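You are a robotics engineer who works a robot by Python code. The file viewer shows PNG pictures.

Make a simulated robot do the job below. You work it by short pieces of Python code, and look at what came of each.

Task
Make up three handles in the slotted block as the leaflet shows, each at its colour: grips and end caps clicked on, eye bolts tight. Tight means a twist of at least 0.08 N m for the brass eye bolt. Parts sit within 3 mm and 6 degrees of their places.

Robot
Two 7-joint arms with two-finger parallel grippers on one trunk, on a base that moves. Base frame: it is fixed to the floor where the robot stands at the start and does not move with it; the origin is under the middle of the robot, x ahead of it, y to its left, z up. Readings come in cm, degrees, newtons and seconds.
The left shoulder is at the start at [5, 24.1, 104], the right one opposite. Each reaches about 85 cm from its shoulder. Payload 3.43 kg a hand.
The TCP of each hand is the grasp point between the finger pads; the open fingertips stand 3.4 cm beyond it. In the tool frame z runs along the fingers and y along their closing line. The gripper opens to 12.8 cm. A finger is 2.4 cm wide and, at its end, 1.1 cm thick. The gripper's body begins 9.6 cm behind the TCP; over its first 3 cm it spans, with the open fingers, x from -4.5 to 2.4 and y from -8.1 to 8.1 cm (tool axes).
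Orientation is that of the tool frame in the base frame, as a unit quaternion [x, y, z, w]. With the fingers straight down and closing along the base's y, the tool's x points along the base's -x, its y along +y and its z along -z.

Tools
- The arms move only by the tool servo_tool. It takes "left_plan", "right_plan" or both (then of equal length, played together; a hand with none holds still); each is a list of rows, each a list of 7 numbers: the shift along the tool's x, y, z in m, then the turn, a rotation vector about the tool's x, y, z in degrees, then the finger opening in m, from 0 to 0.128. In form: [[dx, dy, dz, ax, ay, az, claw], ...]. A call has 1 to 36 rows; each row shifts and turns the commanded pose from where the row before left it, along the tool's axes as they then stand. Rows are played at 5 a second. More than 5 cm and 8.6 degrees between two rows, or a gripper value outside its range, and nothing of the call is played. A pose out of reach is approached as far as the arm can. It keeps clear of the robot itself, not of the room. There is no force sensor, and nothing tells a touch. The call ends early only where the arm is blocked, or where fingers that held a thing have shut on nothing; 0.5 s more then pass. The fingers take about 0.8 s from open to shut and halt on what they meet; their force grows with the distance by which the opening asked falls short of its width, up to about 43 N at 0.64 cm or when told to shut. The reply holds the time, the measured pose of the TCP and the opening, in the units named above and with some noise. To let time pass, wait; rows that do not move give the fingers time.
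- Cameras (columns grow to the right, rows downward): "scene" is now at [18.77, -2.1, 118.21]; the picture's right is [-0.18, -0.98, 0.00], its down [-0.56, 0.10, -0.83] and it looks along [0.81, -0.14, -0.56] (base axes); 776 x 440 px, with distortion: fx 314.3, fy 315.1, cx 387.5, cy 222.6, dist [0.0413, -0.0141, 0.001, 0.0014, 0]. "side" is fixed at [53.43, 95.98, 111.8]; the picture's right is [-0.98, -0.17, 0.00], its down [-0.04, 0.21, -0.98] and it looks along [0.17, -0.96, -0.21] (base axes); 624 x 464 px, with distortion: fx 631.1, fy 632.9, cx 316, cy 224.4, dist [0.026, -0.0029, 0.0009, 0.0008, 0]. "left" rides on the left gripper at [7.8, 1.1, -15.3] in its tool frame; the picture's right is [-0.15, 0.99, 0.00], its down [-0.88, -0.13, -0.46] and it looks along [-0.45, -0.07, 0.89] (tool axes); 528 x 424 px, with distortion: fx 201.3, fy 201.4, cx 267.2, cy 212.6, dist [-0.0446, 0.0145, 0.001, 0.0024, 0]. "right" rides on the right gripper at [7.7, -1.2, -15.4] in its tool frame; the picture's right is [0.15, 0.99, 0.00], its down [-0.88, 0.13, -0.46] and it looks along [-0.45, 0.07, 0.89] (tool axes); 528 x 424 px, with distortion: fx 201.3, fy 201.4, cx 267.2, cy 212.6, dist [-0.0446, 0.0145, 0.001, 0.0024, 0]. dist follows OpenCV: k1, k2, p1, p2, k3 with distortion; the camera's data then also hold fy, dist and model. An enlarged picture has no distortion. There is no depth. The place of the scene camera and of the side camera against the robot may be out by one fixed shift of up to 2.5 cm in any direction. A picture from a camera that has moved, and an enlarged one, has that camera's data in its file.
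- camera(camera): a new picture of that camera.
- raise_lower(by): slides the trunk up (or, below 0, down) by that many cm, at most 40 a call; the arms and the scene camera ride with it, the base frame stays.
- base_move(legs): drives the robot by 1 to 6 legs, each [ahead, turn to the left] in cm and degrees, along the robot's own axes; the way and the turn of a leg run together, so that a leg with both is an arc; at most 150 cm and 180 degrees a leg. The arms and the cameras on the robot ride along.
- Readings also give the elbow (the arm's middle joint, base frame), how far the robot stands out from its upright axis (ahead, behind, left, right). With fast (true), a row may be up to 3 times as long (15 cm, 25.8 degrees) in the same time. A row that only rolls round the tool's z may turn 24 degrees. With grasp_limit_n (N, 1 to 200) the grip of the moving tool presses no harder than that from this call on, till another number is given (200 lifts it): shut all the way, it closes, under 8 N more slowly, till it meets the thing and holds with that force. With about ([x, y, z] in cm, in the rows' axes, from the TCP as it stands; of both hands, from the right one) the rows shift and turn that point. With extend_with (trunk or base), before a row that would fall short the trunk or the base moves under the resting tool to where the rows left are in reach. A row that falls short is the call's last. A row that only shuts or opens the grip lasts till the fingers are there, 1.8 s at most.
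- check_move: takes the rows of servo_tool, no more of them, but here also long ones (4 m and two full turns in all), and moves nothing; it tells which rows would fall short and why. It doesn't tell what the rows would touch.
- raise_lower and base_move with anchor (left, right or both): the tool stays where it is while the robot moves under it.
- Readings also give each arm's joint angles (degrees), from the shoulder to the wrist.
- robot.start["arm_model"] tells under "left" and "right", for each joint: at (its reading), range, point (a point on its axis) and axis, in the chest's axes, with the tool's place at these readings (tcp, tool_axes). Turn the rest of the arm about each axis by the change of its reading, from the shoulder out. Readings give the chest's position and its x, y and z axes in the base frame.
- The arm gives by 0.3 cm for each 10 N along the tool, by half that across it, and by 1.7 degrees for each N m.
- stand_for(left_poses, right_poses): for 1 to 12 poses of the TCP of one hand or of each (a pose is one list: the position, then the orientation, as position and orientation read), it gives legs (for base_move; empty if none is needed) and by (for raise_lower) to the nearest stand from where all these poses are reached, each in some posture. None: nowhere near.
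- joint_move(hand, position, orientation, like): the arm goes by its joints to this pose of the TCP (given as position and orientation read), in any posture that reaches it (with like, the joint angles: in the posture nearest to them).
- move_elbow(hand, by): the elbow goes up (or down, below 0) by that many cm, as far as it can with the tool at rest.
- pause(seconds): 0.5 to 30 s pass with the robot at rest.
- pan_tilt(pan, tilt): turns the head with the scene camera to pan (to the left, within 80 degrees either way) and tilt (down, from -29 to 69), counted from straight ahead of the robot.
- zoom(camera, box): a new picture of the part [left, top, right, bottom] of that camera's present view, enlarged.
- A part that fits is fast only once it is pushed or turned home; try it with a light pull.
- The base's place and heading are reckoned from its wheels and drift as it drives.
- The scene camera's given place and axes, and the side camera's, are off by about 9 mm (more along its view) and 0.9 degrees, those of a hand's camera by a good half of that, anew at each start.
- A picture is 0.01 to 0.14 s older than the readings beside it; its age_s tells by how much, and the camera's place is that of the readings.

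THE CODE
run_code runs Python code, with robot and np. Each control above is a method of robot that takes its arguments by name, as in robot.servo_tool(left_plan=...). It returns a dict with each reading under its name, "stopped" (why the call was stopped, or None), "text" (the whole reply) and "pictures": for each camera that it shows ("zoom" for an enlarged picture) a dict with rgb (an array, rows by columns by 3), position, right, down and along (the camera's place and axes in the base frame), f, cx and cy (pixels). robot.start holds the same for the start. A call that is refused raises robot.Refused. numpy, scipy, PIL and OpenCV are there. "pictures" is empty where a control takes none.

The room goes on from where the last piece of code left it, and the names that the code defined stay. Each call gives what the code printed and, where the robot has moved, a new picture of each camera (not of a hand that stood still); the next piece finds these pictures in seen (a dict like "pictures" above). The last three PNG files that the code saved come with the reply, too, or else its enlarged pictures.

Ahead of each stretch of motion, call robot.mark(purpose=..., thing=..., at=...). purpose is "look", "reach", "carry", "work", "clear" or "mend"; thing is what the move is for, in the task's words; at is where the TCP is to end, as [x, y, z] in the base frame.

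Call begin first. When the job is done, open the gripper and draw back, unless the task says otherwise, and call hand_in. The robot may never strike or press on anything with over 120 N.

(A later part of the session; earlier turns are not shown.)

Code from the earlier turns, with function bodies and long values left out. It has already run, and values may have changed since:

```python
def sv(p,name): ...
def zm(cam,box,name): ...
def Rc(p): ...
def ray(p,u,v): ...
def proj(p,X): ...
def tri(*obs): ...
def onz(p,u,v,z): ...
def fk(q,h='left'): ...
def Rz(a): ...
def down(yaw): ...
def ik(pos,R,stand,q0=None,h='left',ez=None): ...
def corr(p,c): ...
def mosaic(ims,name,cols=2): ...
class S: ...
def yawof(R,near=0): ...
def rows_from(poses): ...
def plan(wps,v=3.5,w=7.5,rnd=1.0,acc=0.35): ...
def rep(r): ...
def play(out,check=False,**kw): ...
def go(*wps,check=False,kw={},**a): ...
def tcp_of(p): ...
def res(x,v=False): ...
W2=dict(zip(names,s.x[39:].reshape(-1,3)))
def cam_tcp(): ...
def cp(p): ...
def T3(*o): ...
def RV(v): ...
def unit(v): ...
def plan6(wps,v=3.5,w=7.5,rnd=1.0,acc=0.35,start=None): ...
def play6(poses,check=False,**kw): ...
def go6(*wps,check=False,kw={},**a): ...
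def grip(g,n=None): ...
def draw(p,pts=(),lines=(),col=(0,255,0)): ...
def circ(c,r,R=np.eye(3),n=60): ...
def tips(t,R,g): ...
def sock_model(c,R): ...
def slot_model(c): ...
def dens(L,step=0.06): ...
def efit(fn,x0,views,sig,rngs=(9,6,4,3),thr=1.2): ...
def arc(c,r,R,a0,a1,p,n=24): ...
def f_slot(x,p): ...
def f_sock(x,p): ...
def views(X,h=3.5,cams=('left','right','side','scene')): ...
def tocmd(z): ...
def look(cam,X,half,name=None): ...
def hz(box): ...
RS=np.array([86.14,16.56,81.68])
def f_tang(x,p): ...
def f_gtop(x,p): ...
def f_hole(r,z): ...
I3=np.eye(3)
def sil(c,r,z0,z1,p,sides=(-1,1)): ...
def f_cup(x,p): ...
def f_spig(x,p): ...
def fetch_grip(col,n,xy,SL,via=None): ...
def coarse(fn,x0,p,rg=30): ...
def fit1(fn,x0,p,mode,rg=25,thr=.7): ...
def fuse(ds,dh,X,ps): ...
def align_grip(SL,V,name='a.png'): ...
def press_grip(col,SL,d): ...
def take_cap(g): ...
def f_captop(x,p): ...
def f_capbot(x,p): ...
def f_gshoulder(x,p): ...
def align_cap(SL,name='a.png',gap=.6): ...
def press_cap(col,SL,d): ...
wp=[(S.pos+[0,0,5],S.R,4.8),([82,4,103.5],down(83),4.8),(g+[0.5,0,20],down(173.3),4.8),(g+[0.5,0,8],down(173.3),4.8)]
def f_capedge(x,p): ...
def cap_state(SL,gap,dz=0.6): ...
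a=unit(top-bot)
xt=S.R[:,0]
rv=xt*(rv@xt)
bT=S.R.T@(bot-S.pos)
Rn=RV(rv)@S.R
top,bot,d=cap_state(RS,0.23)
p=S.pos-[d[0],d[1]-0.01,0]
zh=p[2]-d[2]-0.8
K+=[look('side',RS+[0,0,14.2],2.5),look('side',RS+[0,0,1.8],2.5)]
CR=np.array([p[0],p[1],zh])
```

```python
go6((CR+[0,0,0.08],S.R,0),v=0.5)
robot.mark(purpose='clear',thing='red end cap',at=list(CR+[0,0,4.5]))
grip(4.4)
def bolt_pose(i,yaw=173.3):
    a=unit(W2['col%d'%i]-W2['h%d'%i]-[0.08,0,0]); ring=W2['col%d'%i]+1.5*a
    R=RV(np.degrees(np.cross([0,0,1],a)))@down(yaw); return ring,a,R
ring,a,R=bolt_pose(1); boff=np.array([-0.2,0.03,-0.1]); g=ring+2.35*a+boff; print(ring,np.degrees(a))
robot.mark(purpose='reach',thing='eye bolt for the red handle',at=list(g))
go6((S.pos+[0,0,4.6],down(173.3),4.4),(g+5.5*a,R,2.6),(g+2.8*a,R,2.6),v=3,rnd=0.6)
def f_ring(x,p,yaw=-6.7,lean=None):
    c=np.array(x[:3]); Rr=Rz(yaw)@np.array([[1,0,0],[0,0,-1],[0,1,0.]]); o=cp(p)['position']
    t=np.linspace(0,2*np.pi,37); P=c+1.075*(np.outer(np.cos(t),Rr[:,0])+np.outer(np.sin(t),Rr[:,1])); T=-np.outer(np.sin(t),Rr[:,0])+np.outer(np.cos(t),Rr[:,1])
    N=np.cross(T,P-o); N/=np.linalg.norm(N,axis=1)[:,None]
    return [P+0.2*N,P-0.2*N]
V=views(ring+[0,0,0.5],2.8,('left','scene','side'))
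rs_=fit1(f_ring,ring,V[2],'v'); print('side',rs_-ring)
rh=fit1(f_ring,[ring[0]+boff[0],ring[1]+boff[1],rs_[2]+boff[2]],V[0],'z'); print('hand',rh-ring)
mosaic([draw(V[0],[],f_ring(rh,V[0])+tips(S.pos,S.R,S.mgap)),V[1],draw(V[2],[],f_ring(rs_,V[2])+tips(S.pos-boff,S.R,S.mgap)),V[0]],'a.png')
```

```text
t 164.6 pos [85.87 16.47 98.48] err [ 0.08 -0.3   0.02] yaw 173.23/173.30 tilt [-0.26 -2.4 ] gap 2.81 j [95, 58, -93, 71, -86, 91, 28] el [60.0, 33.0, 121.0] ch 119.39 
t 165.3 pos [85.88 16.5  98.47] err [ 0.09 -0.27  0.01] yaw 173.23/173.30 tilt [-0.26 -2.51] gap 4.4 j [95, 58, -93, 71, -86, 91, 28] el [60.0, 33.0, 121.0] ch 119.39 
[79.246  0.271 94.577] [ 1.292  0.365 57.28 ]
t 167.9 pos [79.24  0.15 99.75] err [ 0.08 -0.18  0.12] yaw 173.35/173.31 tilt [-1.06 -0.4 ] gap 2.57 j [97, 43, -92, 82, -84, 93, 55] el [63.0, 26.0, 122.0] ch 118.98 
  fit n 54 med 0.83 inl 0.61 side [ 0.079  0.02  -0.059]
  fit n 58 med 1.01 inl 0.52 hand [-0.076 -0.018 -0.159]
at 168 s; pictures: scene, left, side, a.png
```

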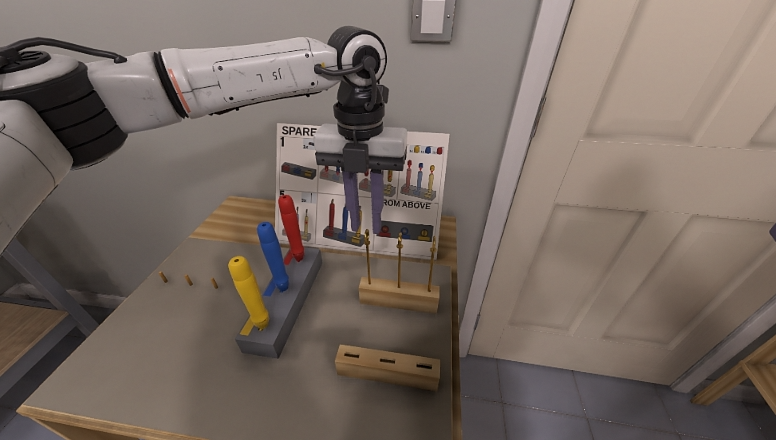

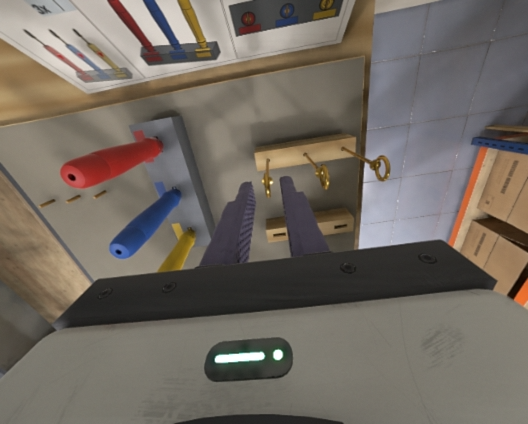

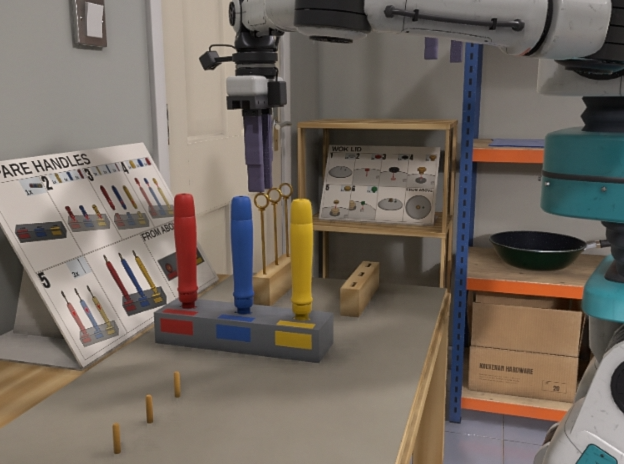

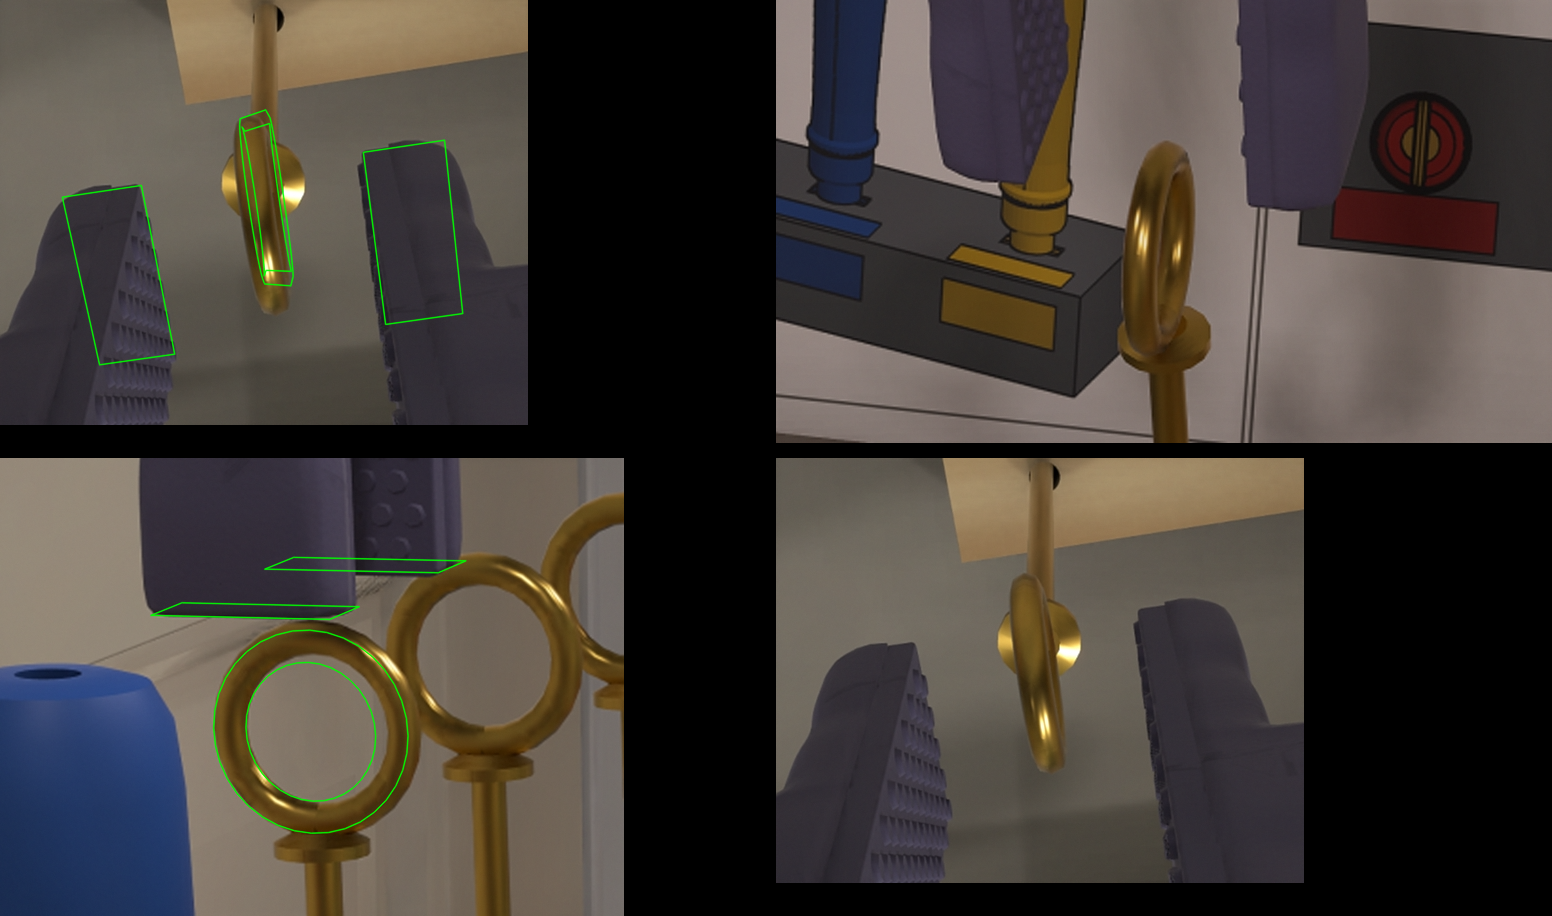

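```python
def f_ring(x,p,yaw=-8.0):
    c=np.array(x[:3]); Rr=Rz(yaw)@np.array([[1,0,0],[0,0,-1],[0,1,0.]]); o=cp(p)['position']
    t=np.linspace(0,2*np.pi,37); P=c+1.15*(np.outer(np.cos(t),Rr[:,0])+np.outer(np.sin(t),Rr[:,1])); T=-np.outer(np.sin(t),Rr[:,0])+np.outer(np.cos(t),Rr[:,1])
    N=np.cross(T,P-o); N/=np.linalg.norm(N,axis=1)[:,None]
    return [P+0.205*N,P-0.205*N]
rs_=fit1(f_ring,ring,V[2],'v'); print('side',rs_-ring)
rh=fit1(f_ring,[ring[0]+boff[0],ring[1]+boff[1],rs_[2]+boff[2]],V[0],'z'); print('hand',rh-ring)
mosaic([draw(V[0],[],f_ring(rh,V[0])),draw(V[2],[],f_ring(rs_,V[2]))],'b.png')
assert np.linalg.norm(rh-ring-boff)<0.12
g=(rh+rs_+boff)/2+2.35*a
go6((g,S.R,1.9),v=1.2)
grip(0,25); assert 0.2<S.mgap<0.5
HG=hz([222,130,312,212])
hR=np.array([85.8,16.58]); robot.mark(purpose='carry',thing='eye bolt for the red handle',at=[*hR,102])
wp=[(g+5.8*a,S.R,0,1.5),(g+[1,2.5,14],down(205),0),(np.r_[hR+[-1.5,-4],120],down(275),0),(np.r_[hR,119],down(298),0)]
go6(*wp,v=3,w=8,rnd=0.7,check=True)
go6(*wp,v=3,w=8,rnd=0.7)
top=RS+[0,0,16.25]
V=views(top+[0,0,1],2.8,('left','scene','side'))
mosaic(V+[look('side',top+[0,0,10],12)],'a.png')
```

```text
fit n 71 med 0.70 inl 0.79 side [-0.005 -0.001 -0.03 ]
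  fit n 61 med 0.89 inl 0.56 hand [-0.099  0.104 -0.13 ]
Traceback (most recent call last):
  File "code57", line 10, in <module>
    assert np.linalg.norm(rh-ring-boff)<0.12
           ^^^^^^^^^^^^^^^^^^^^^^^^^^^^^^^^^
AssertionError
at 168 s; pictures: b.png
```

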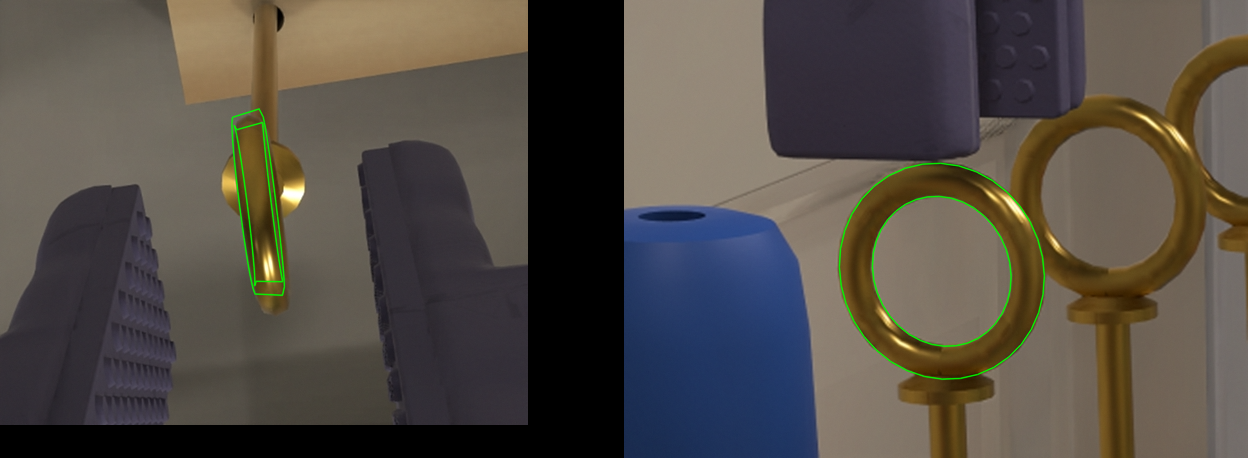

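```python
def f_collar(x,p): return [arc(np.array(x[:3]),.615,I3,40,135,p,12),arc(np.array(x[:3]),.615,I3,-135,-40,p,12)]
ch=fit1(f_collar,W2['col1']+boff,V[0],'z',rg=20); rh=ch+1.47*a; print('hand',rh-ring)
assert np.linalg.norm(rh-ring-boff)<0.12
g=(rh+rs_+boff)/2+2.35*a
go6((g,S.R,1.9),v=1.2)
grip(0,25); assert 0.2<S.mgap<0.5
HG=hz([222,130,312,212]); mosaic([draw(V[0],[],f_collar(ch,V[0])),HG],'b.png')
hR=np.array([85.8,16.58]); robot.mark(purpose='carry',thing='eye bolt for the red handle',at=[*hR,102])
wp=[(g+5.8*a,S.R,0,1.5),(g+[1,2.5,14],down(205),0),(np.r_[hR+[-1.5,-4],119.6],down(275),0),(np.r_[hR,118.6],down(298),0)]
go6(*wp,v=3,w=8,rnd=0.7,check=True)
go6(*wp,v=3,w=8,rnd=0.7)
top=RS+[0,0,16.25]
V=views(top+[0,0,1],2.8,('left','scene','side'))
mosaic(V+[look('side',top+[0,0,10],12)],'a.png')
```

```text
fit n 48 med 0.48 inl 0.96 hand [-0.279  0.09  -0.13 ]
t 169.2 pos [79.33  0.19 96.83] err [ 0.27 -0.15  0.03] yaw 173.35/173.31 tilt [-1.06 -0.4 ] gap 2.01 j [94, 44, -93, 83, -86, 90, 55] el [64.0, 26.0, 121.0] ch 118.98 
t 170.6 pos [79.33  0.2  96.82] err [ 0.27 -0.14  0.02] yaw 173.35/173.31 tilt [-1.06 -0.4 ] gap 0.4 j [94, 44, -93, 83, -86, 90, 55] el [64.0, 26.0, 121.0] ch 118.98 
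22 every row is in reach
t 175.5 pos [ 85.77  16.55 118.7 ] err [-0.03 -0.03  0.1 ] yaw 297.99/298.00 tilt [-0.1   0.06] gap 0.41 j [124, 44, -110, 51, -74, 110, 146] el [60.0, 28.0, 132.0] ch 119.02
at 175 s; pictures: scene, left, side, b.png, a.png
```

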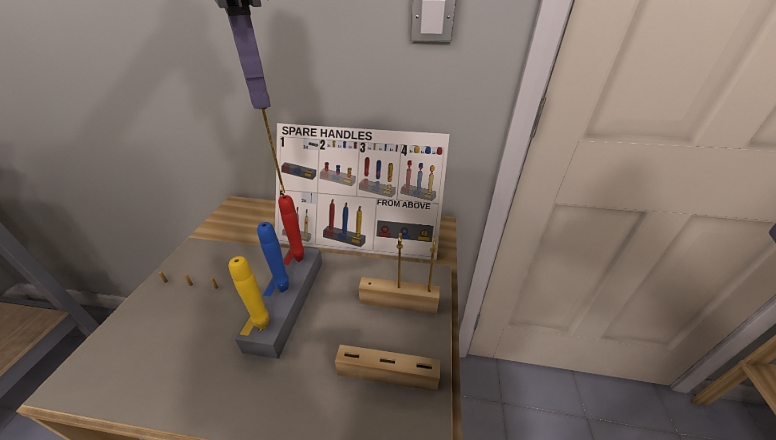

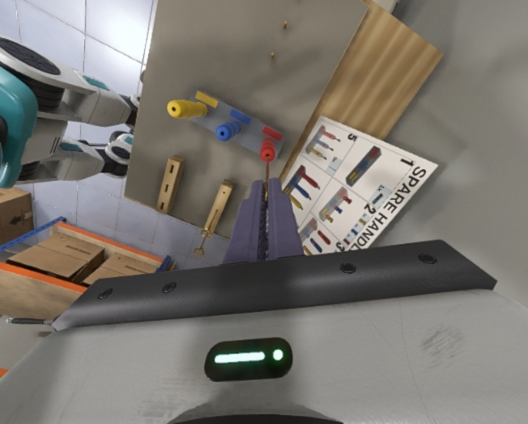

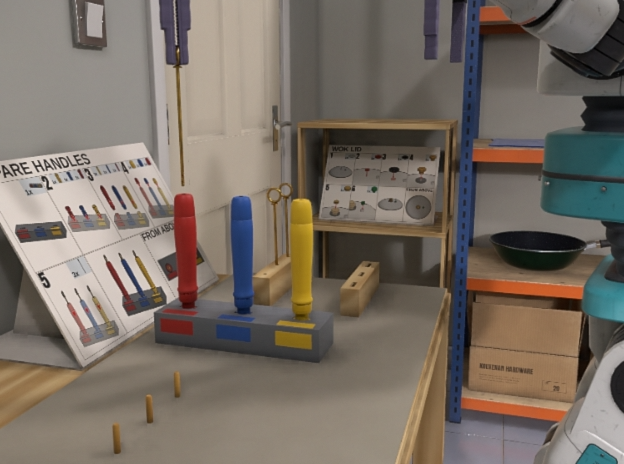

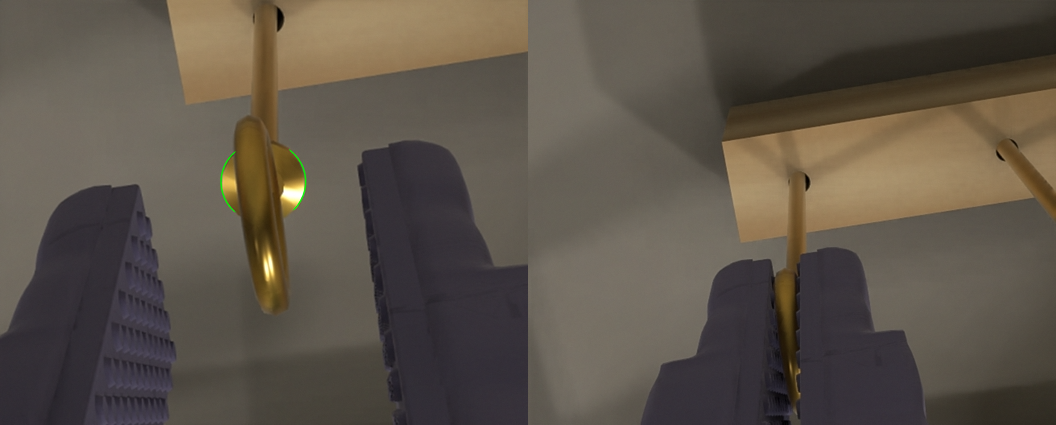

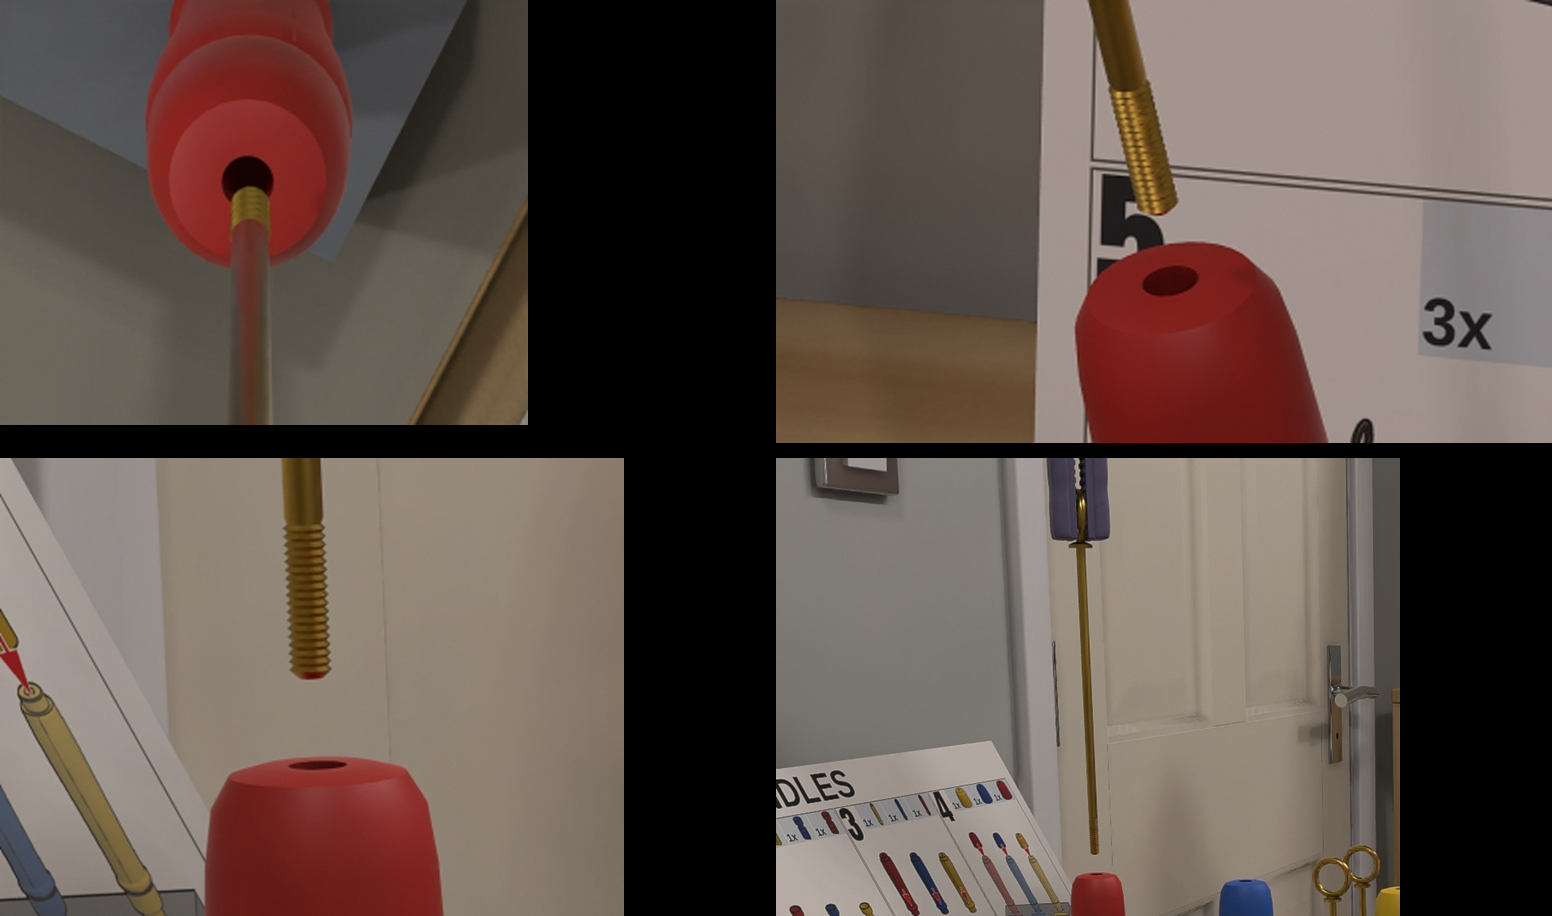

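```python
def reltri(X0,obs):
    """obs: (pic, uv of reference at X0, uv of point)"""
    oo=[]
    for p,a_,b_ in obs:
        q=cp(p); e=proj(q,X0)-np.array(a_,float); oo.append((q,b_[0]+e[0],b_[1]+e[1]))
    X,e=tri(*oo); return X-X0,e
def f_tophole(x,p): return [circ(x[:3],.35,I3,24)]
def f_tip(x,p):
    c=np.array(x[:3])
    if p['cam']=='left': return [arc(c+[0,0,.08],.245,I3,-85,85,p)]+sil(c,.225,2.2,5,p)
    return [arc(c,.17,I3,-60,60,p,12)]+sil(c,.24,.15,1.7,p)+sil(c,.225,2,2.6,p)
def align_bolt(top,V,gap,name='a.png'):
    obs=[];ims=[]
    for p in [V[2],V[1],V[0]]:
        m='v' if p['cam']=='side' else 'z'
        h=fit1(f_tophole,top if p['cam']!='left' else np.r_[S.pos[:2],top[2]],p,m,rg=35); t=fit1(f_tip,h+[0,0,gap],p,m,rg=45 if m=='v' else 22)
        if m=='v': gap=(t-h)[2]
        obs.append((p,proj(cp(p),h),proj(cp(p),t))); ims.append(draw(p,[],f_tophole(h,p)+f_tip(t,p))); print('\n',p['cam'],t-h,'hole',h-top)
    d,e=reltri(top,obs); print('tip-hole',d,e); mosaic(ims,name); return d
print(reltri(top,[(V[2],(317.5,307),(311,219)),(V[1],(394,280.5),(385,208)),(V[0],(247.5,180),(251,203))]))
d=align_bolt(top,V,1.05)
Xc=top+d+[0,0,15.8]
Vc=[look('side',Xc,2.8),look('scene',Xc,2.8),look('side',RS+[0,0,2],2.8),look('scene',RS+[0,0,2],2.8)]
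mosaic([draw(p,[Xc],[circ(RS+[0,0,2.17],1.325)]) for p in Vc],'b.png')
```

```text
(array([ 0.065, -0.071,  1.062]), [0.002, 0.008, 0.008])
  fit n 24 med 0.06 inl 1.00   fit n 120 med 0.22 inl 0.79 
 side [0.037 0.015 1.075] hole [-0.027 -0.011  0.076]
  fit n 24 med 0.13 inl 1.00   fit n 120 med 0.25 inl 0.95 
 scene [ 0.048 -0.052  1.075] hole [0.119 0.191 0.   ]
  fit n 24 med 0.15 inl 0.96   fit n 72 med 0.47 inl 0.82 
 left [ 0.042 -0.053  1.075] hole [-0.312 -0.012  0.   ]
tip-hole [ 0.048 -0.049  1.069] [0.013, 0.004, 0.015]
at 175 s; pictures: a.png, b.png
```

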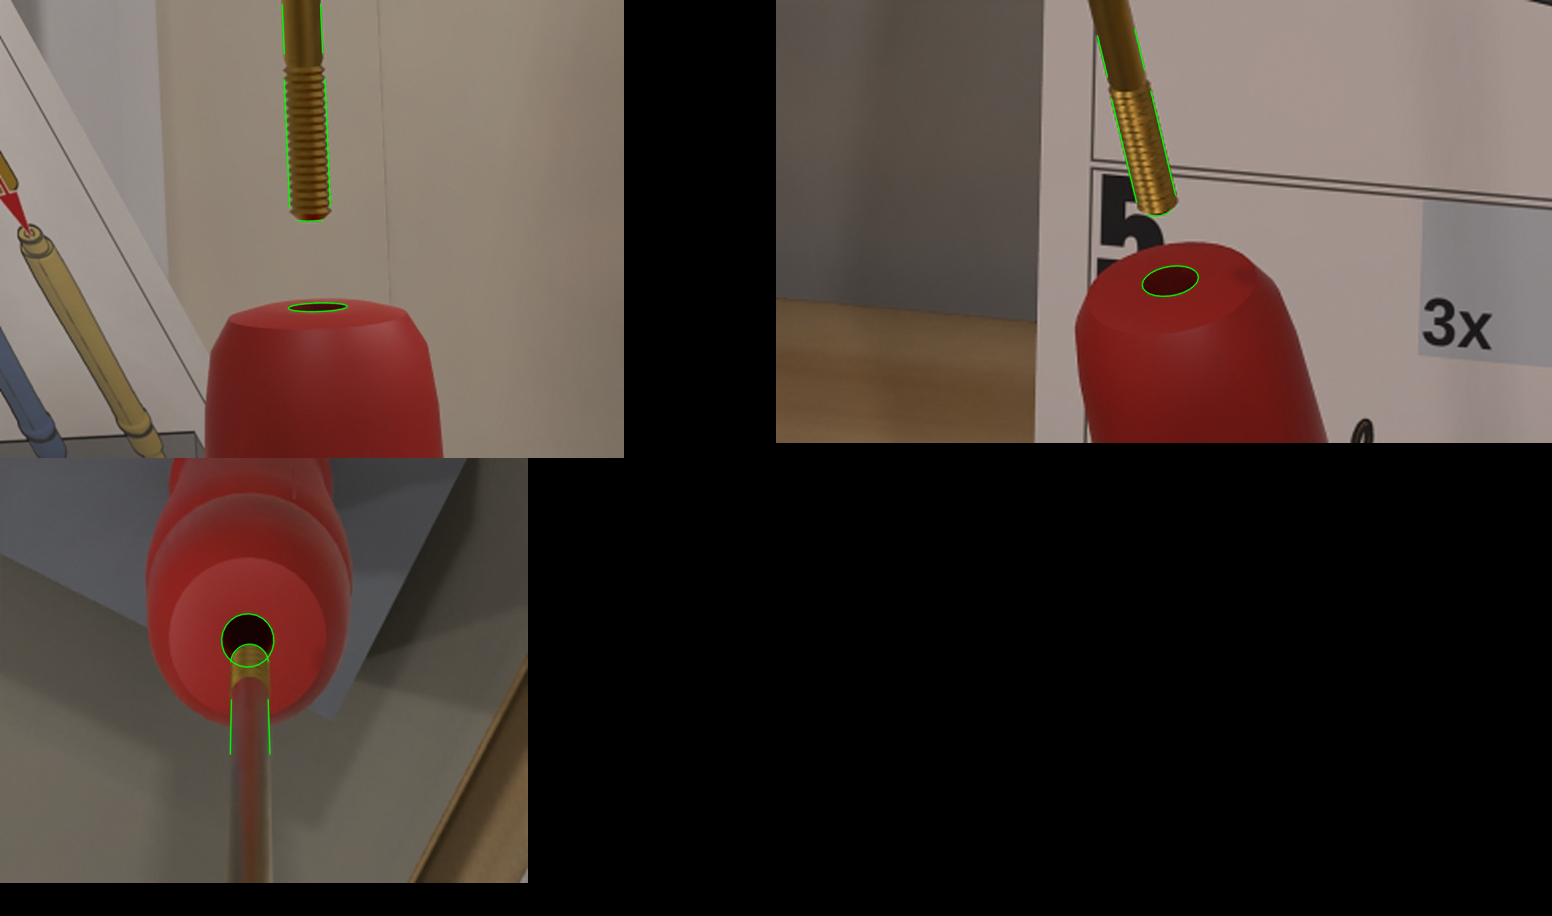

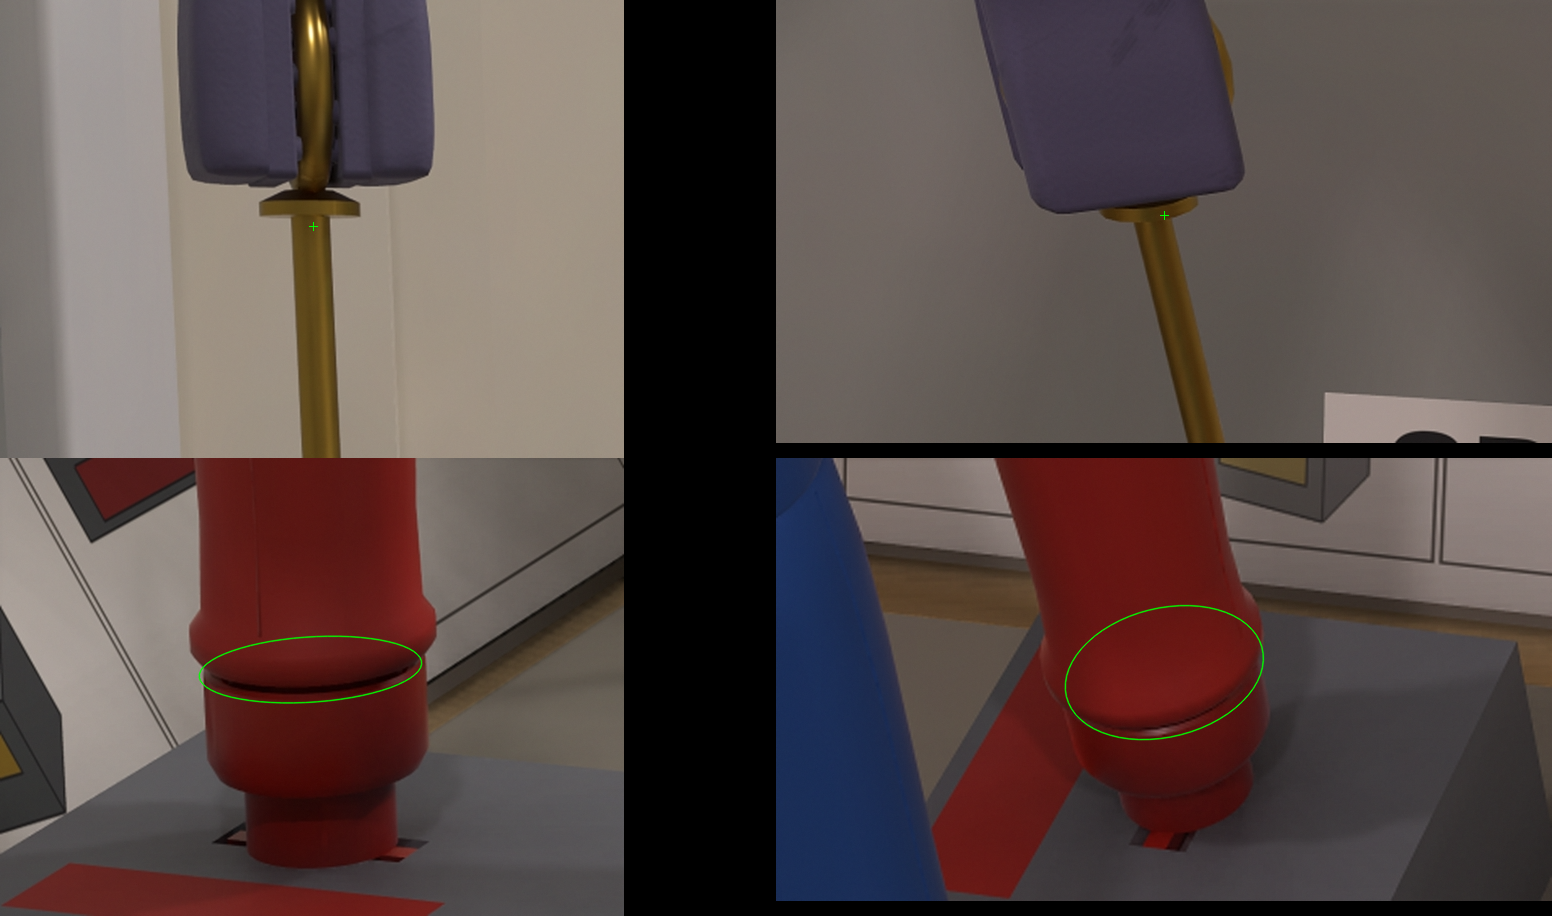

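```python
def f_base(x,p):
    c=np.array(x[:3]); return sil(c,1.325,-.2,-.9,p)+sil(c,.9,-1.7,-2.15,p)+[arc(c-[0,0,2.22],.9,I3,-70,70,p)]
def f_shaft(x,p):
    c=np.array(x[:3]); return sil(c,.225,-.5,-2.4,p)+[arc(c,.61,I3,-80,80,p)]
def leans(SL,V,d):
    top=SL+[0,0,16.3]; Xc=top+d+[0,0,15.85]; o1=[];o2=[];ims=[]
    for p in (V[2],V[1]):
        m='v'; h=fit1(f_tophole,top,p,m,rg=35); pb_=look(p['cam'],SL+[0,0,1.5],2.8); b=fit1(f_base,SL+[0,0,2.25],pb_,m,rg=25); pc=look(p['cam'],Xc,2.8); c=fit1(f_shaft,Xc+(h-top),pc,m,rg=25)
        n=unit(np.cross((top-cp(p)['position'])*[1,1,0],[0,0,1])); o1.append((n[:2],n@(h-b))); o2.append((n[:2],n@(c-h-d))); ims+=[draw(pb_,[],f_base(b,pb_)),draw(pc,[],f_shaft(c,pc))]
        print('\n',p['cam'],(h-b)[2],(c-h-d)[2])
    L=[np.linalg.solve([o[0][0],o[1][0]],[o[0][1],o[1][1]]) for o in(o1,o2)]; print('handle top-base',L[0],'bolt collar-tip',L[1]); mosaic(ims,'b.png'); return L
Lh,Lb=leans(RS,V,d)
```

```text
fit n 24 med 0.04 inl 1.00   fit n 120 med 0.20 inl 0.94   fit n 70 med 0.32 inl 0.94 
 side 14.171740492300785 16.00488598844052
  fit n 24 med 0.24 inl 1.00   fit n 117 med 0.55 inl 0.79   fit n 72 med 0.03 inl 1.00 
 scene 14.174024172040859 15.82681620070602
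handle top-base [0.001 0.049] bolt collar-tip [0.045 0.048]
at 175 s; pictures: b.png
```

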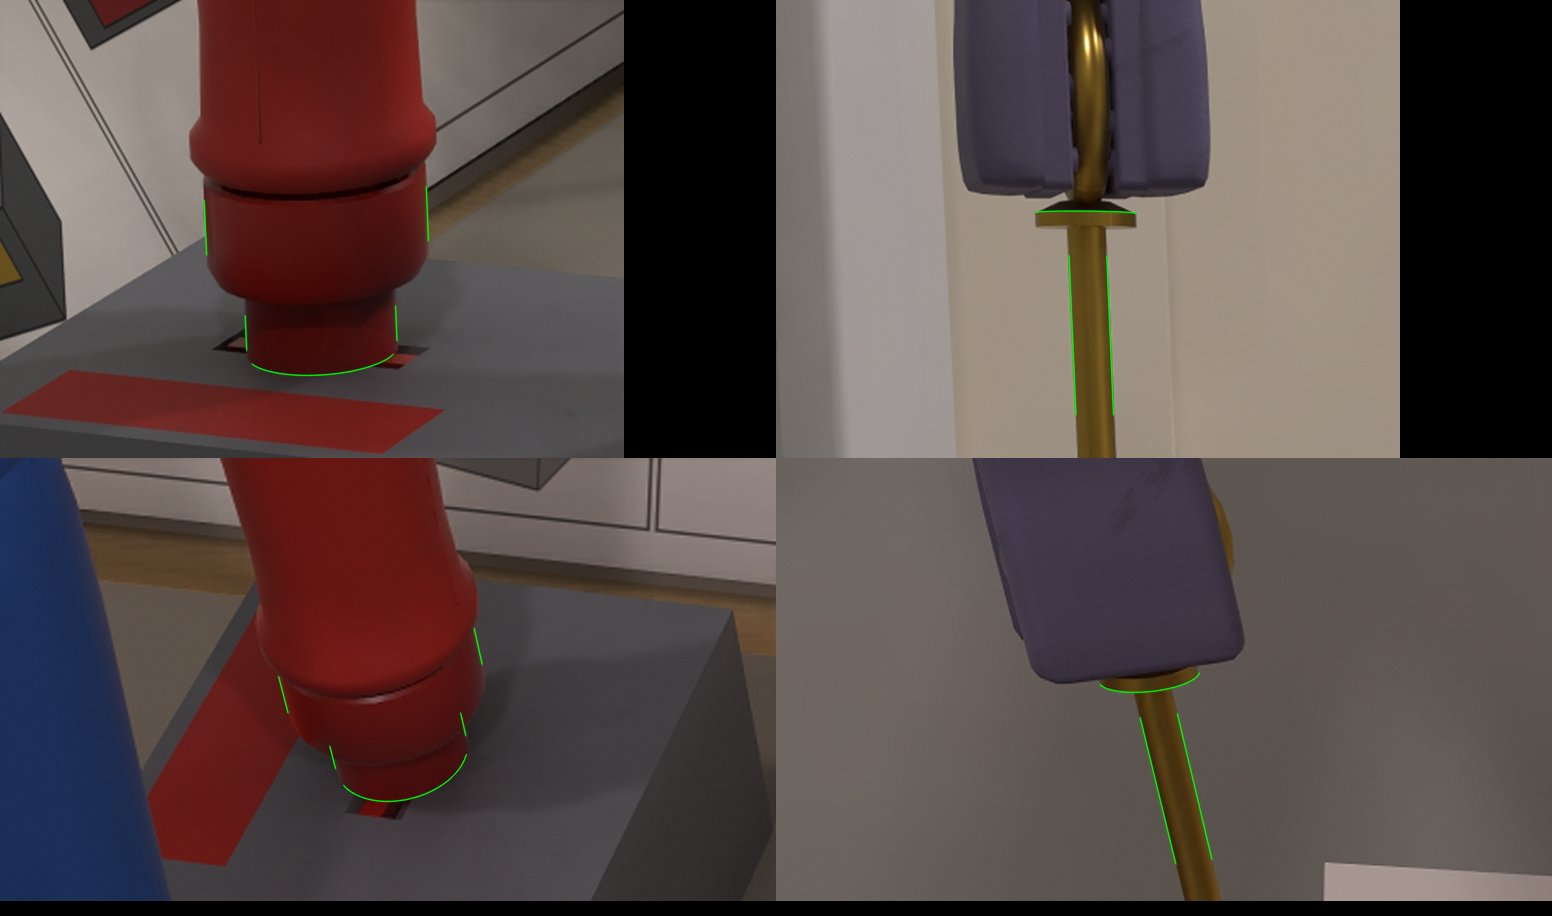

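```python
p=S.pos-[d[0],d[1],0]; zseat=p[2]-d[2]-15.85; print('zseat',zseat)
HT=[242,135,292,175]
h0=hz(HT)
go6((p+[0,0,-0.5],S.R,0),(p+[0,0,-d[2]-0.7],S.R,0),v=0.5,rnd=0.08,kw={'grasp_limit_n':12})
h1=hz(HT); s1=look('side',top+[0,0,1],2.8); c1=look('side',top+[0,0,15.2],2.8)
c=fit1(f_shaft,top+[0,0,15.3],c1,'v',rg=25); print(c-top)
mosaic([h0,h1,s1,c1],'a.png')
assert S.m[2]-S.pos[2]<0.35 and c[2]-top[2]<15.62
p2=np.r_[p[:2]+Lb*0-Lh,zseat+1.2]
go6((p2,S.R,0),v=1.8)
V=views(top+[0,0,1.2],2.8,('left','scene','side'))
mosaic(V+[look('side',RS+[0,0,1.5],2.8)],'b.png')
```

```text
zseat 101.68079262553272
t 177.0 pos [ 85.89  16.55 116.82] err [ 0.14 -0.08 -0.01] yaw 297.99/298.00 tilt [-0.1   0.06] gap 0.39 j [123, 46, -110, 54, -75, 108, 147] el [60.0, 29.0, 131.0] ch 119.02 
  fit n 70 med 0.28 inl 0.96 [ 0.041  0.016 15.459]
t 179.5 pos [ 85.92  16.36 103.1 ] err [ 0.17 -0.22  0.22] yaw 297.99/298.00 tilt [-0.1   0.06] gap 0.39 j [111, 55, -111, 70, -78, 92, 153] el [60.0, 32.0, 125.0] ch 119.02
at 180 s; pictures: scene, left, side, a.png, b.png
```

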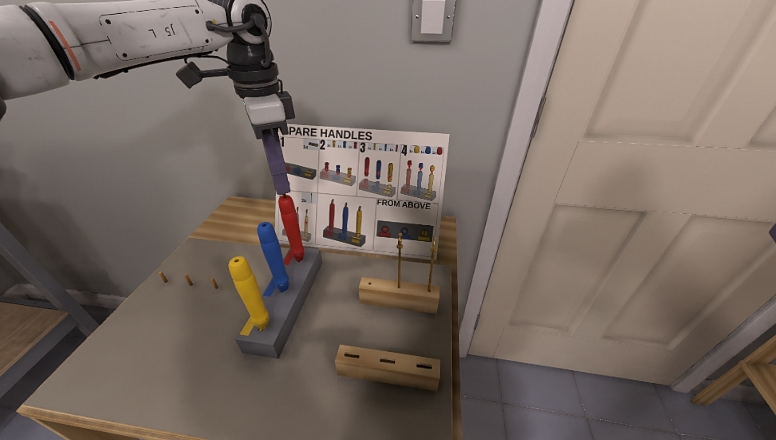

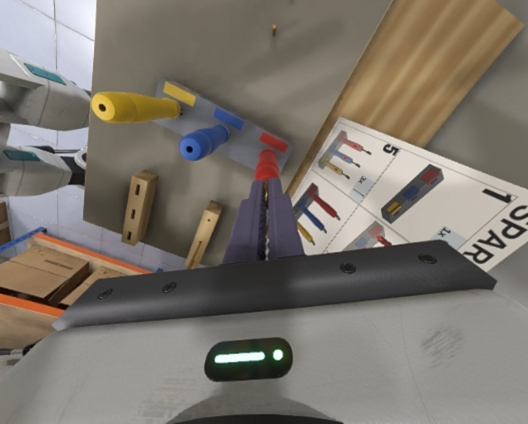

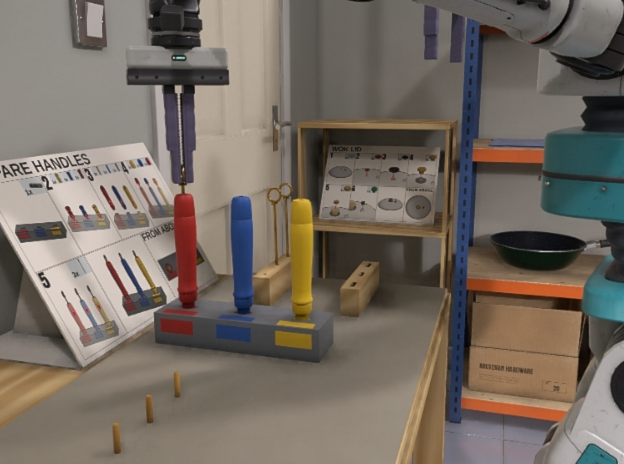

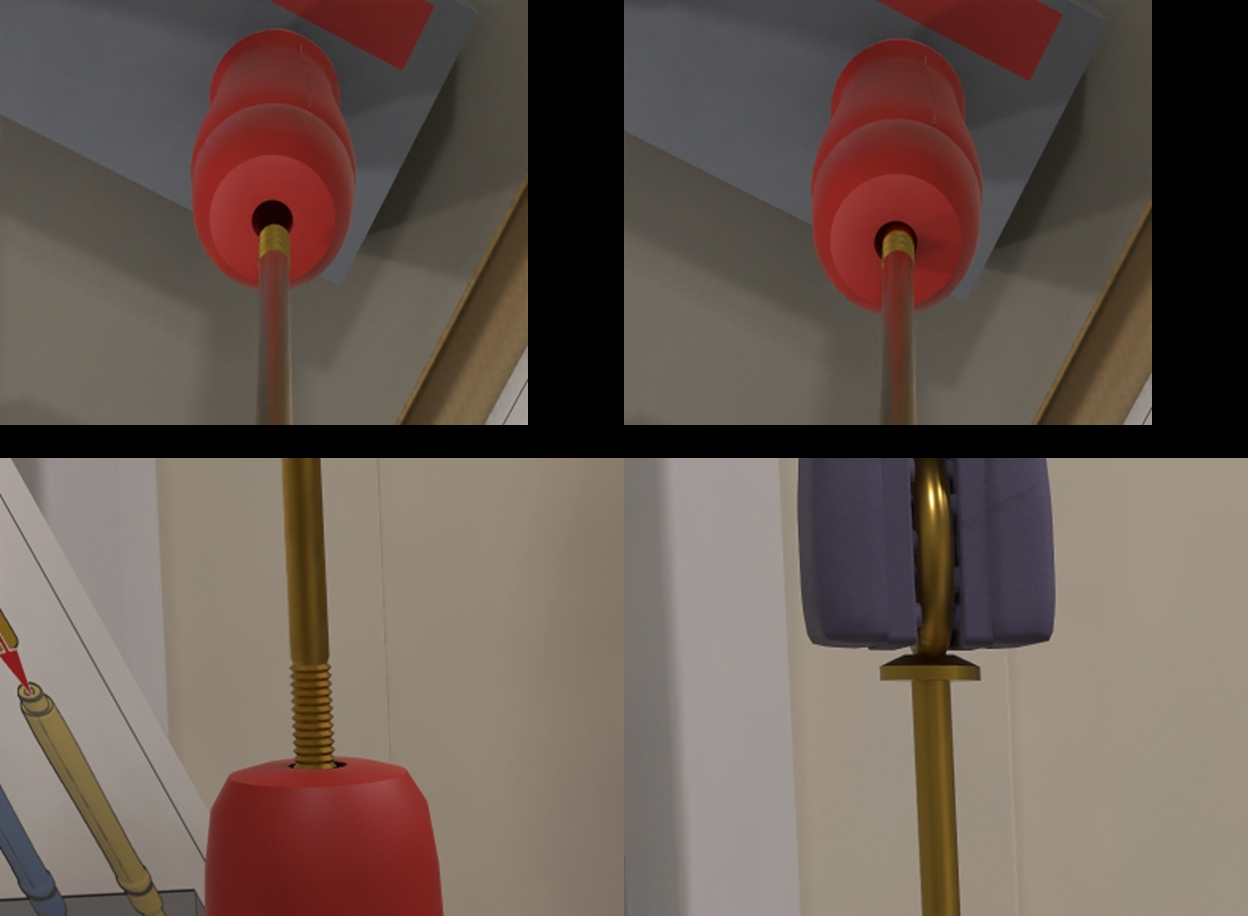

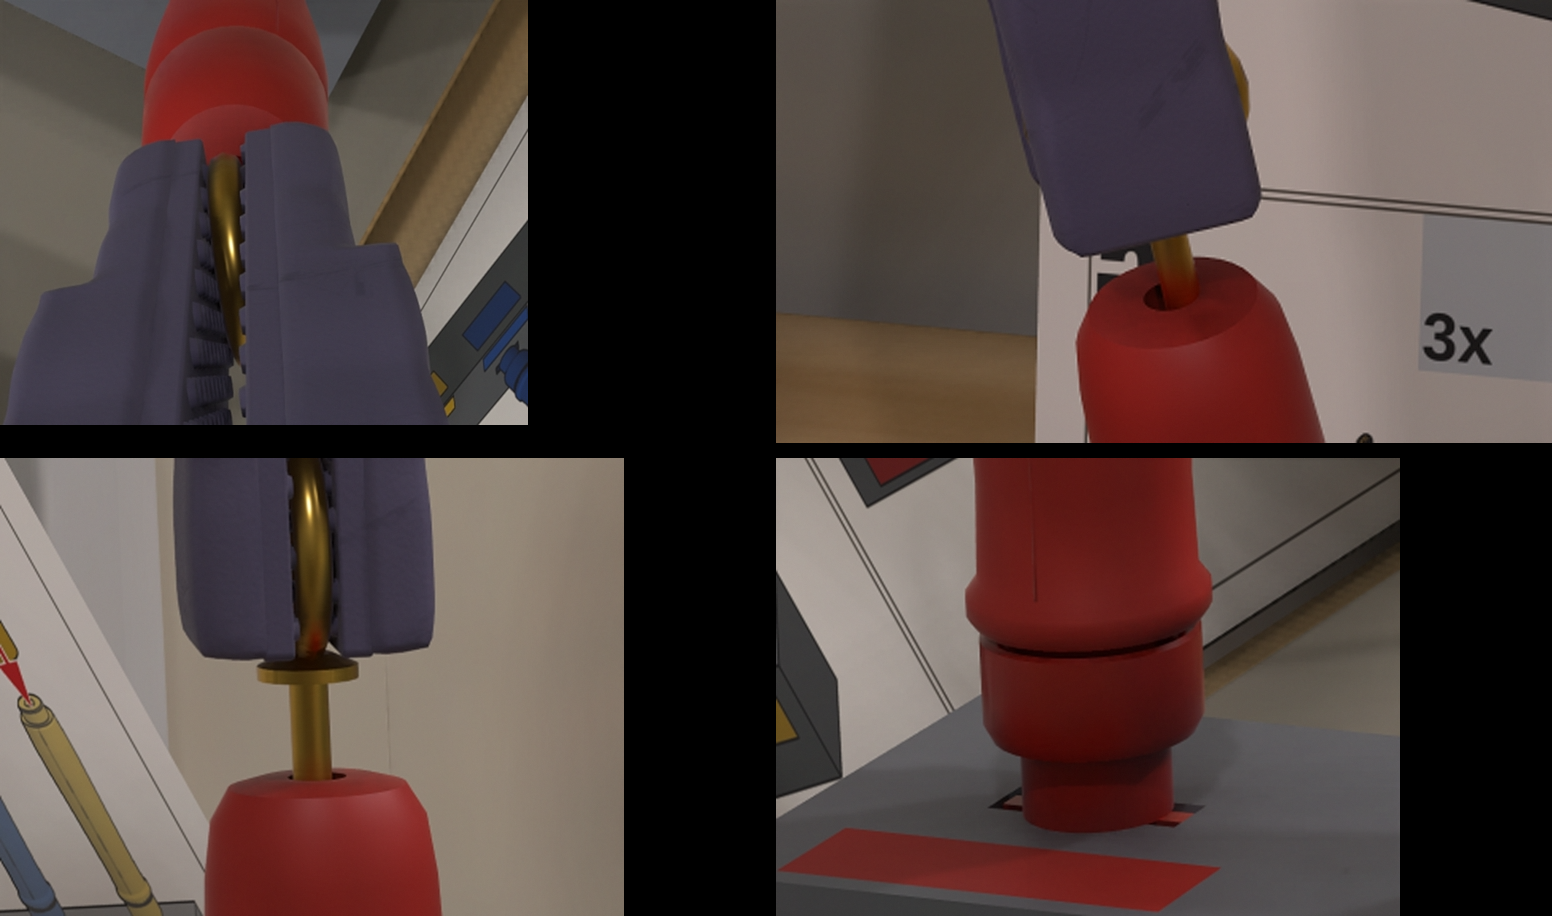

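```python
p2=S.pos+[-0.07,0.1,0]
go6((p2+[0,0,-0.2],S.R,0),(p2+[0,0,-1.0],S.R,0),v=0.25,rnd=0.04)
V=views(top+[0,0,1.2],2.8,('left','scene','side'))
mosaic(V+[look('side',top+[0,0,0.6],1.3)],'b.png')
```

```text
t 181.4 pos [ 85.75  16.47 102.39] err [ 0.07 -0.21  0.51] yaw 297.99/298.00 tilt [-0.1   0.06] gap 0.39 j [112, 55, -113, 70, -77, 90, 153] el [60.0, 32.0, 125.0] ch 119.01
at 181 s; pictures: scene, left, side, b.png
```

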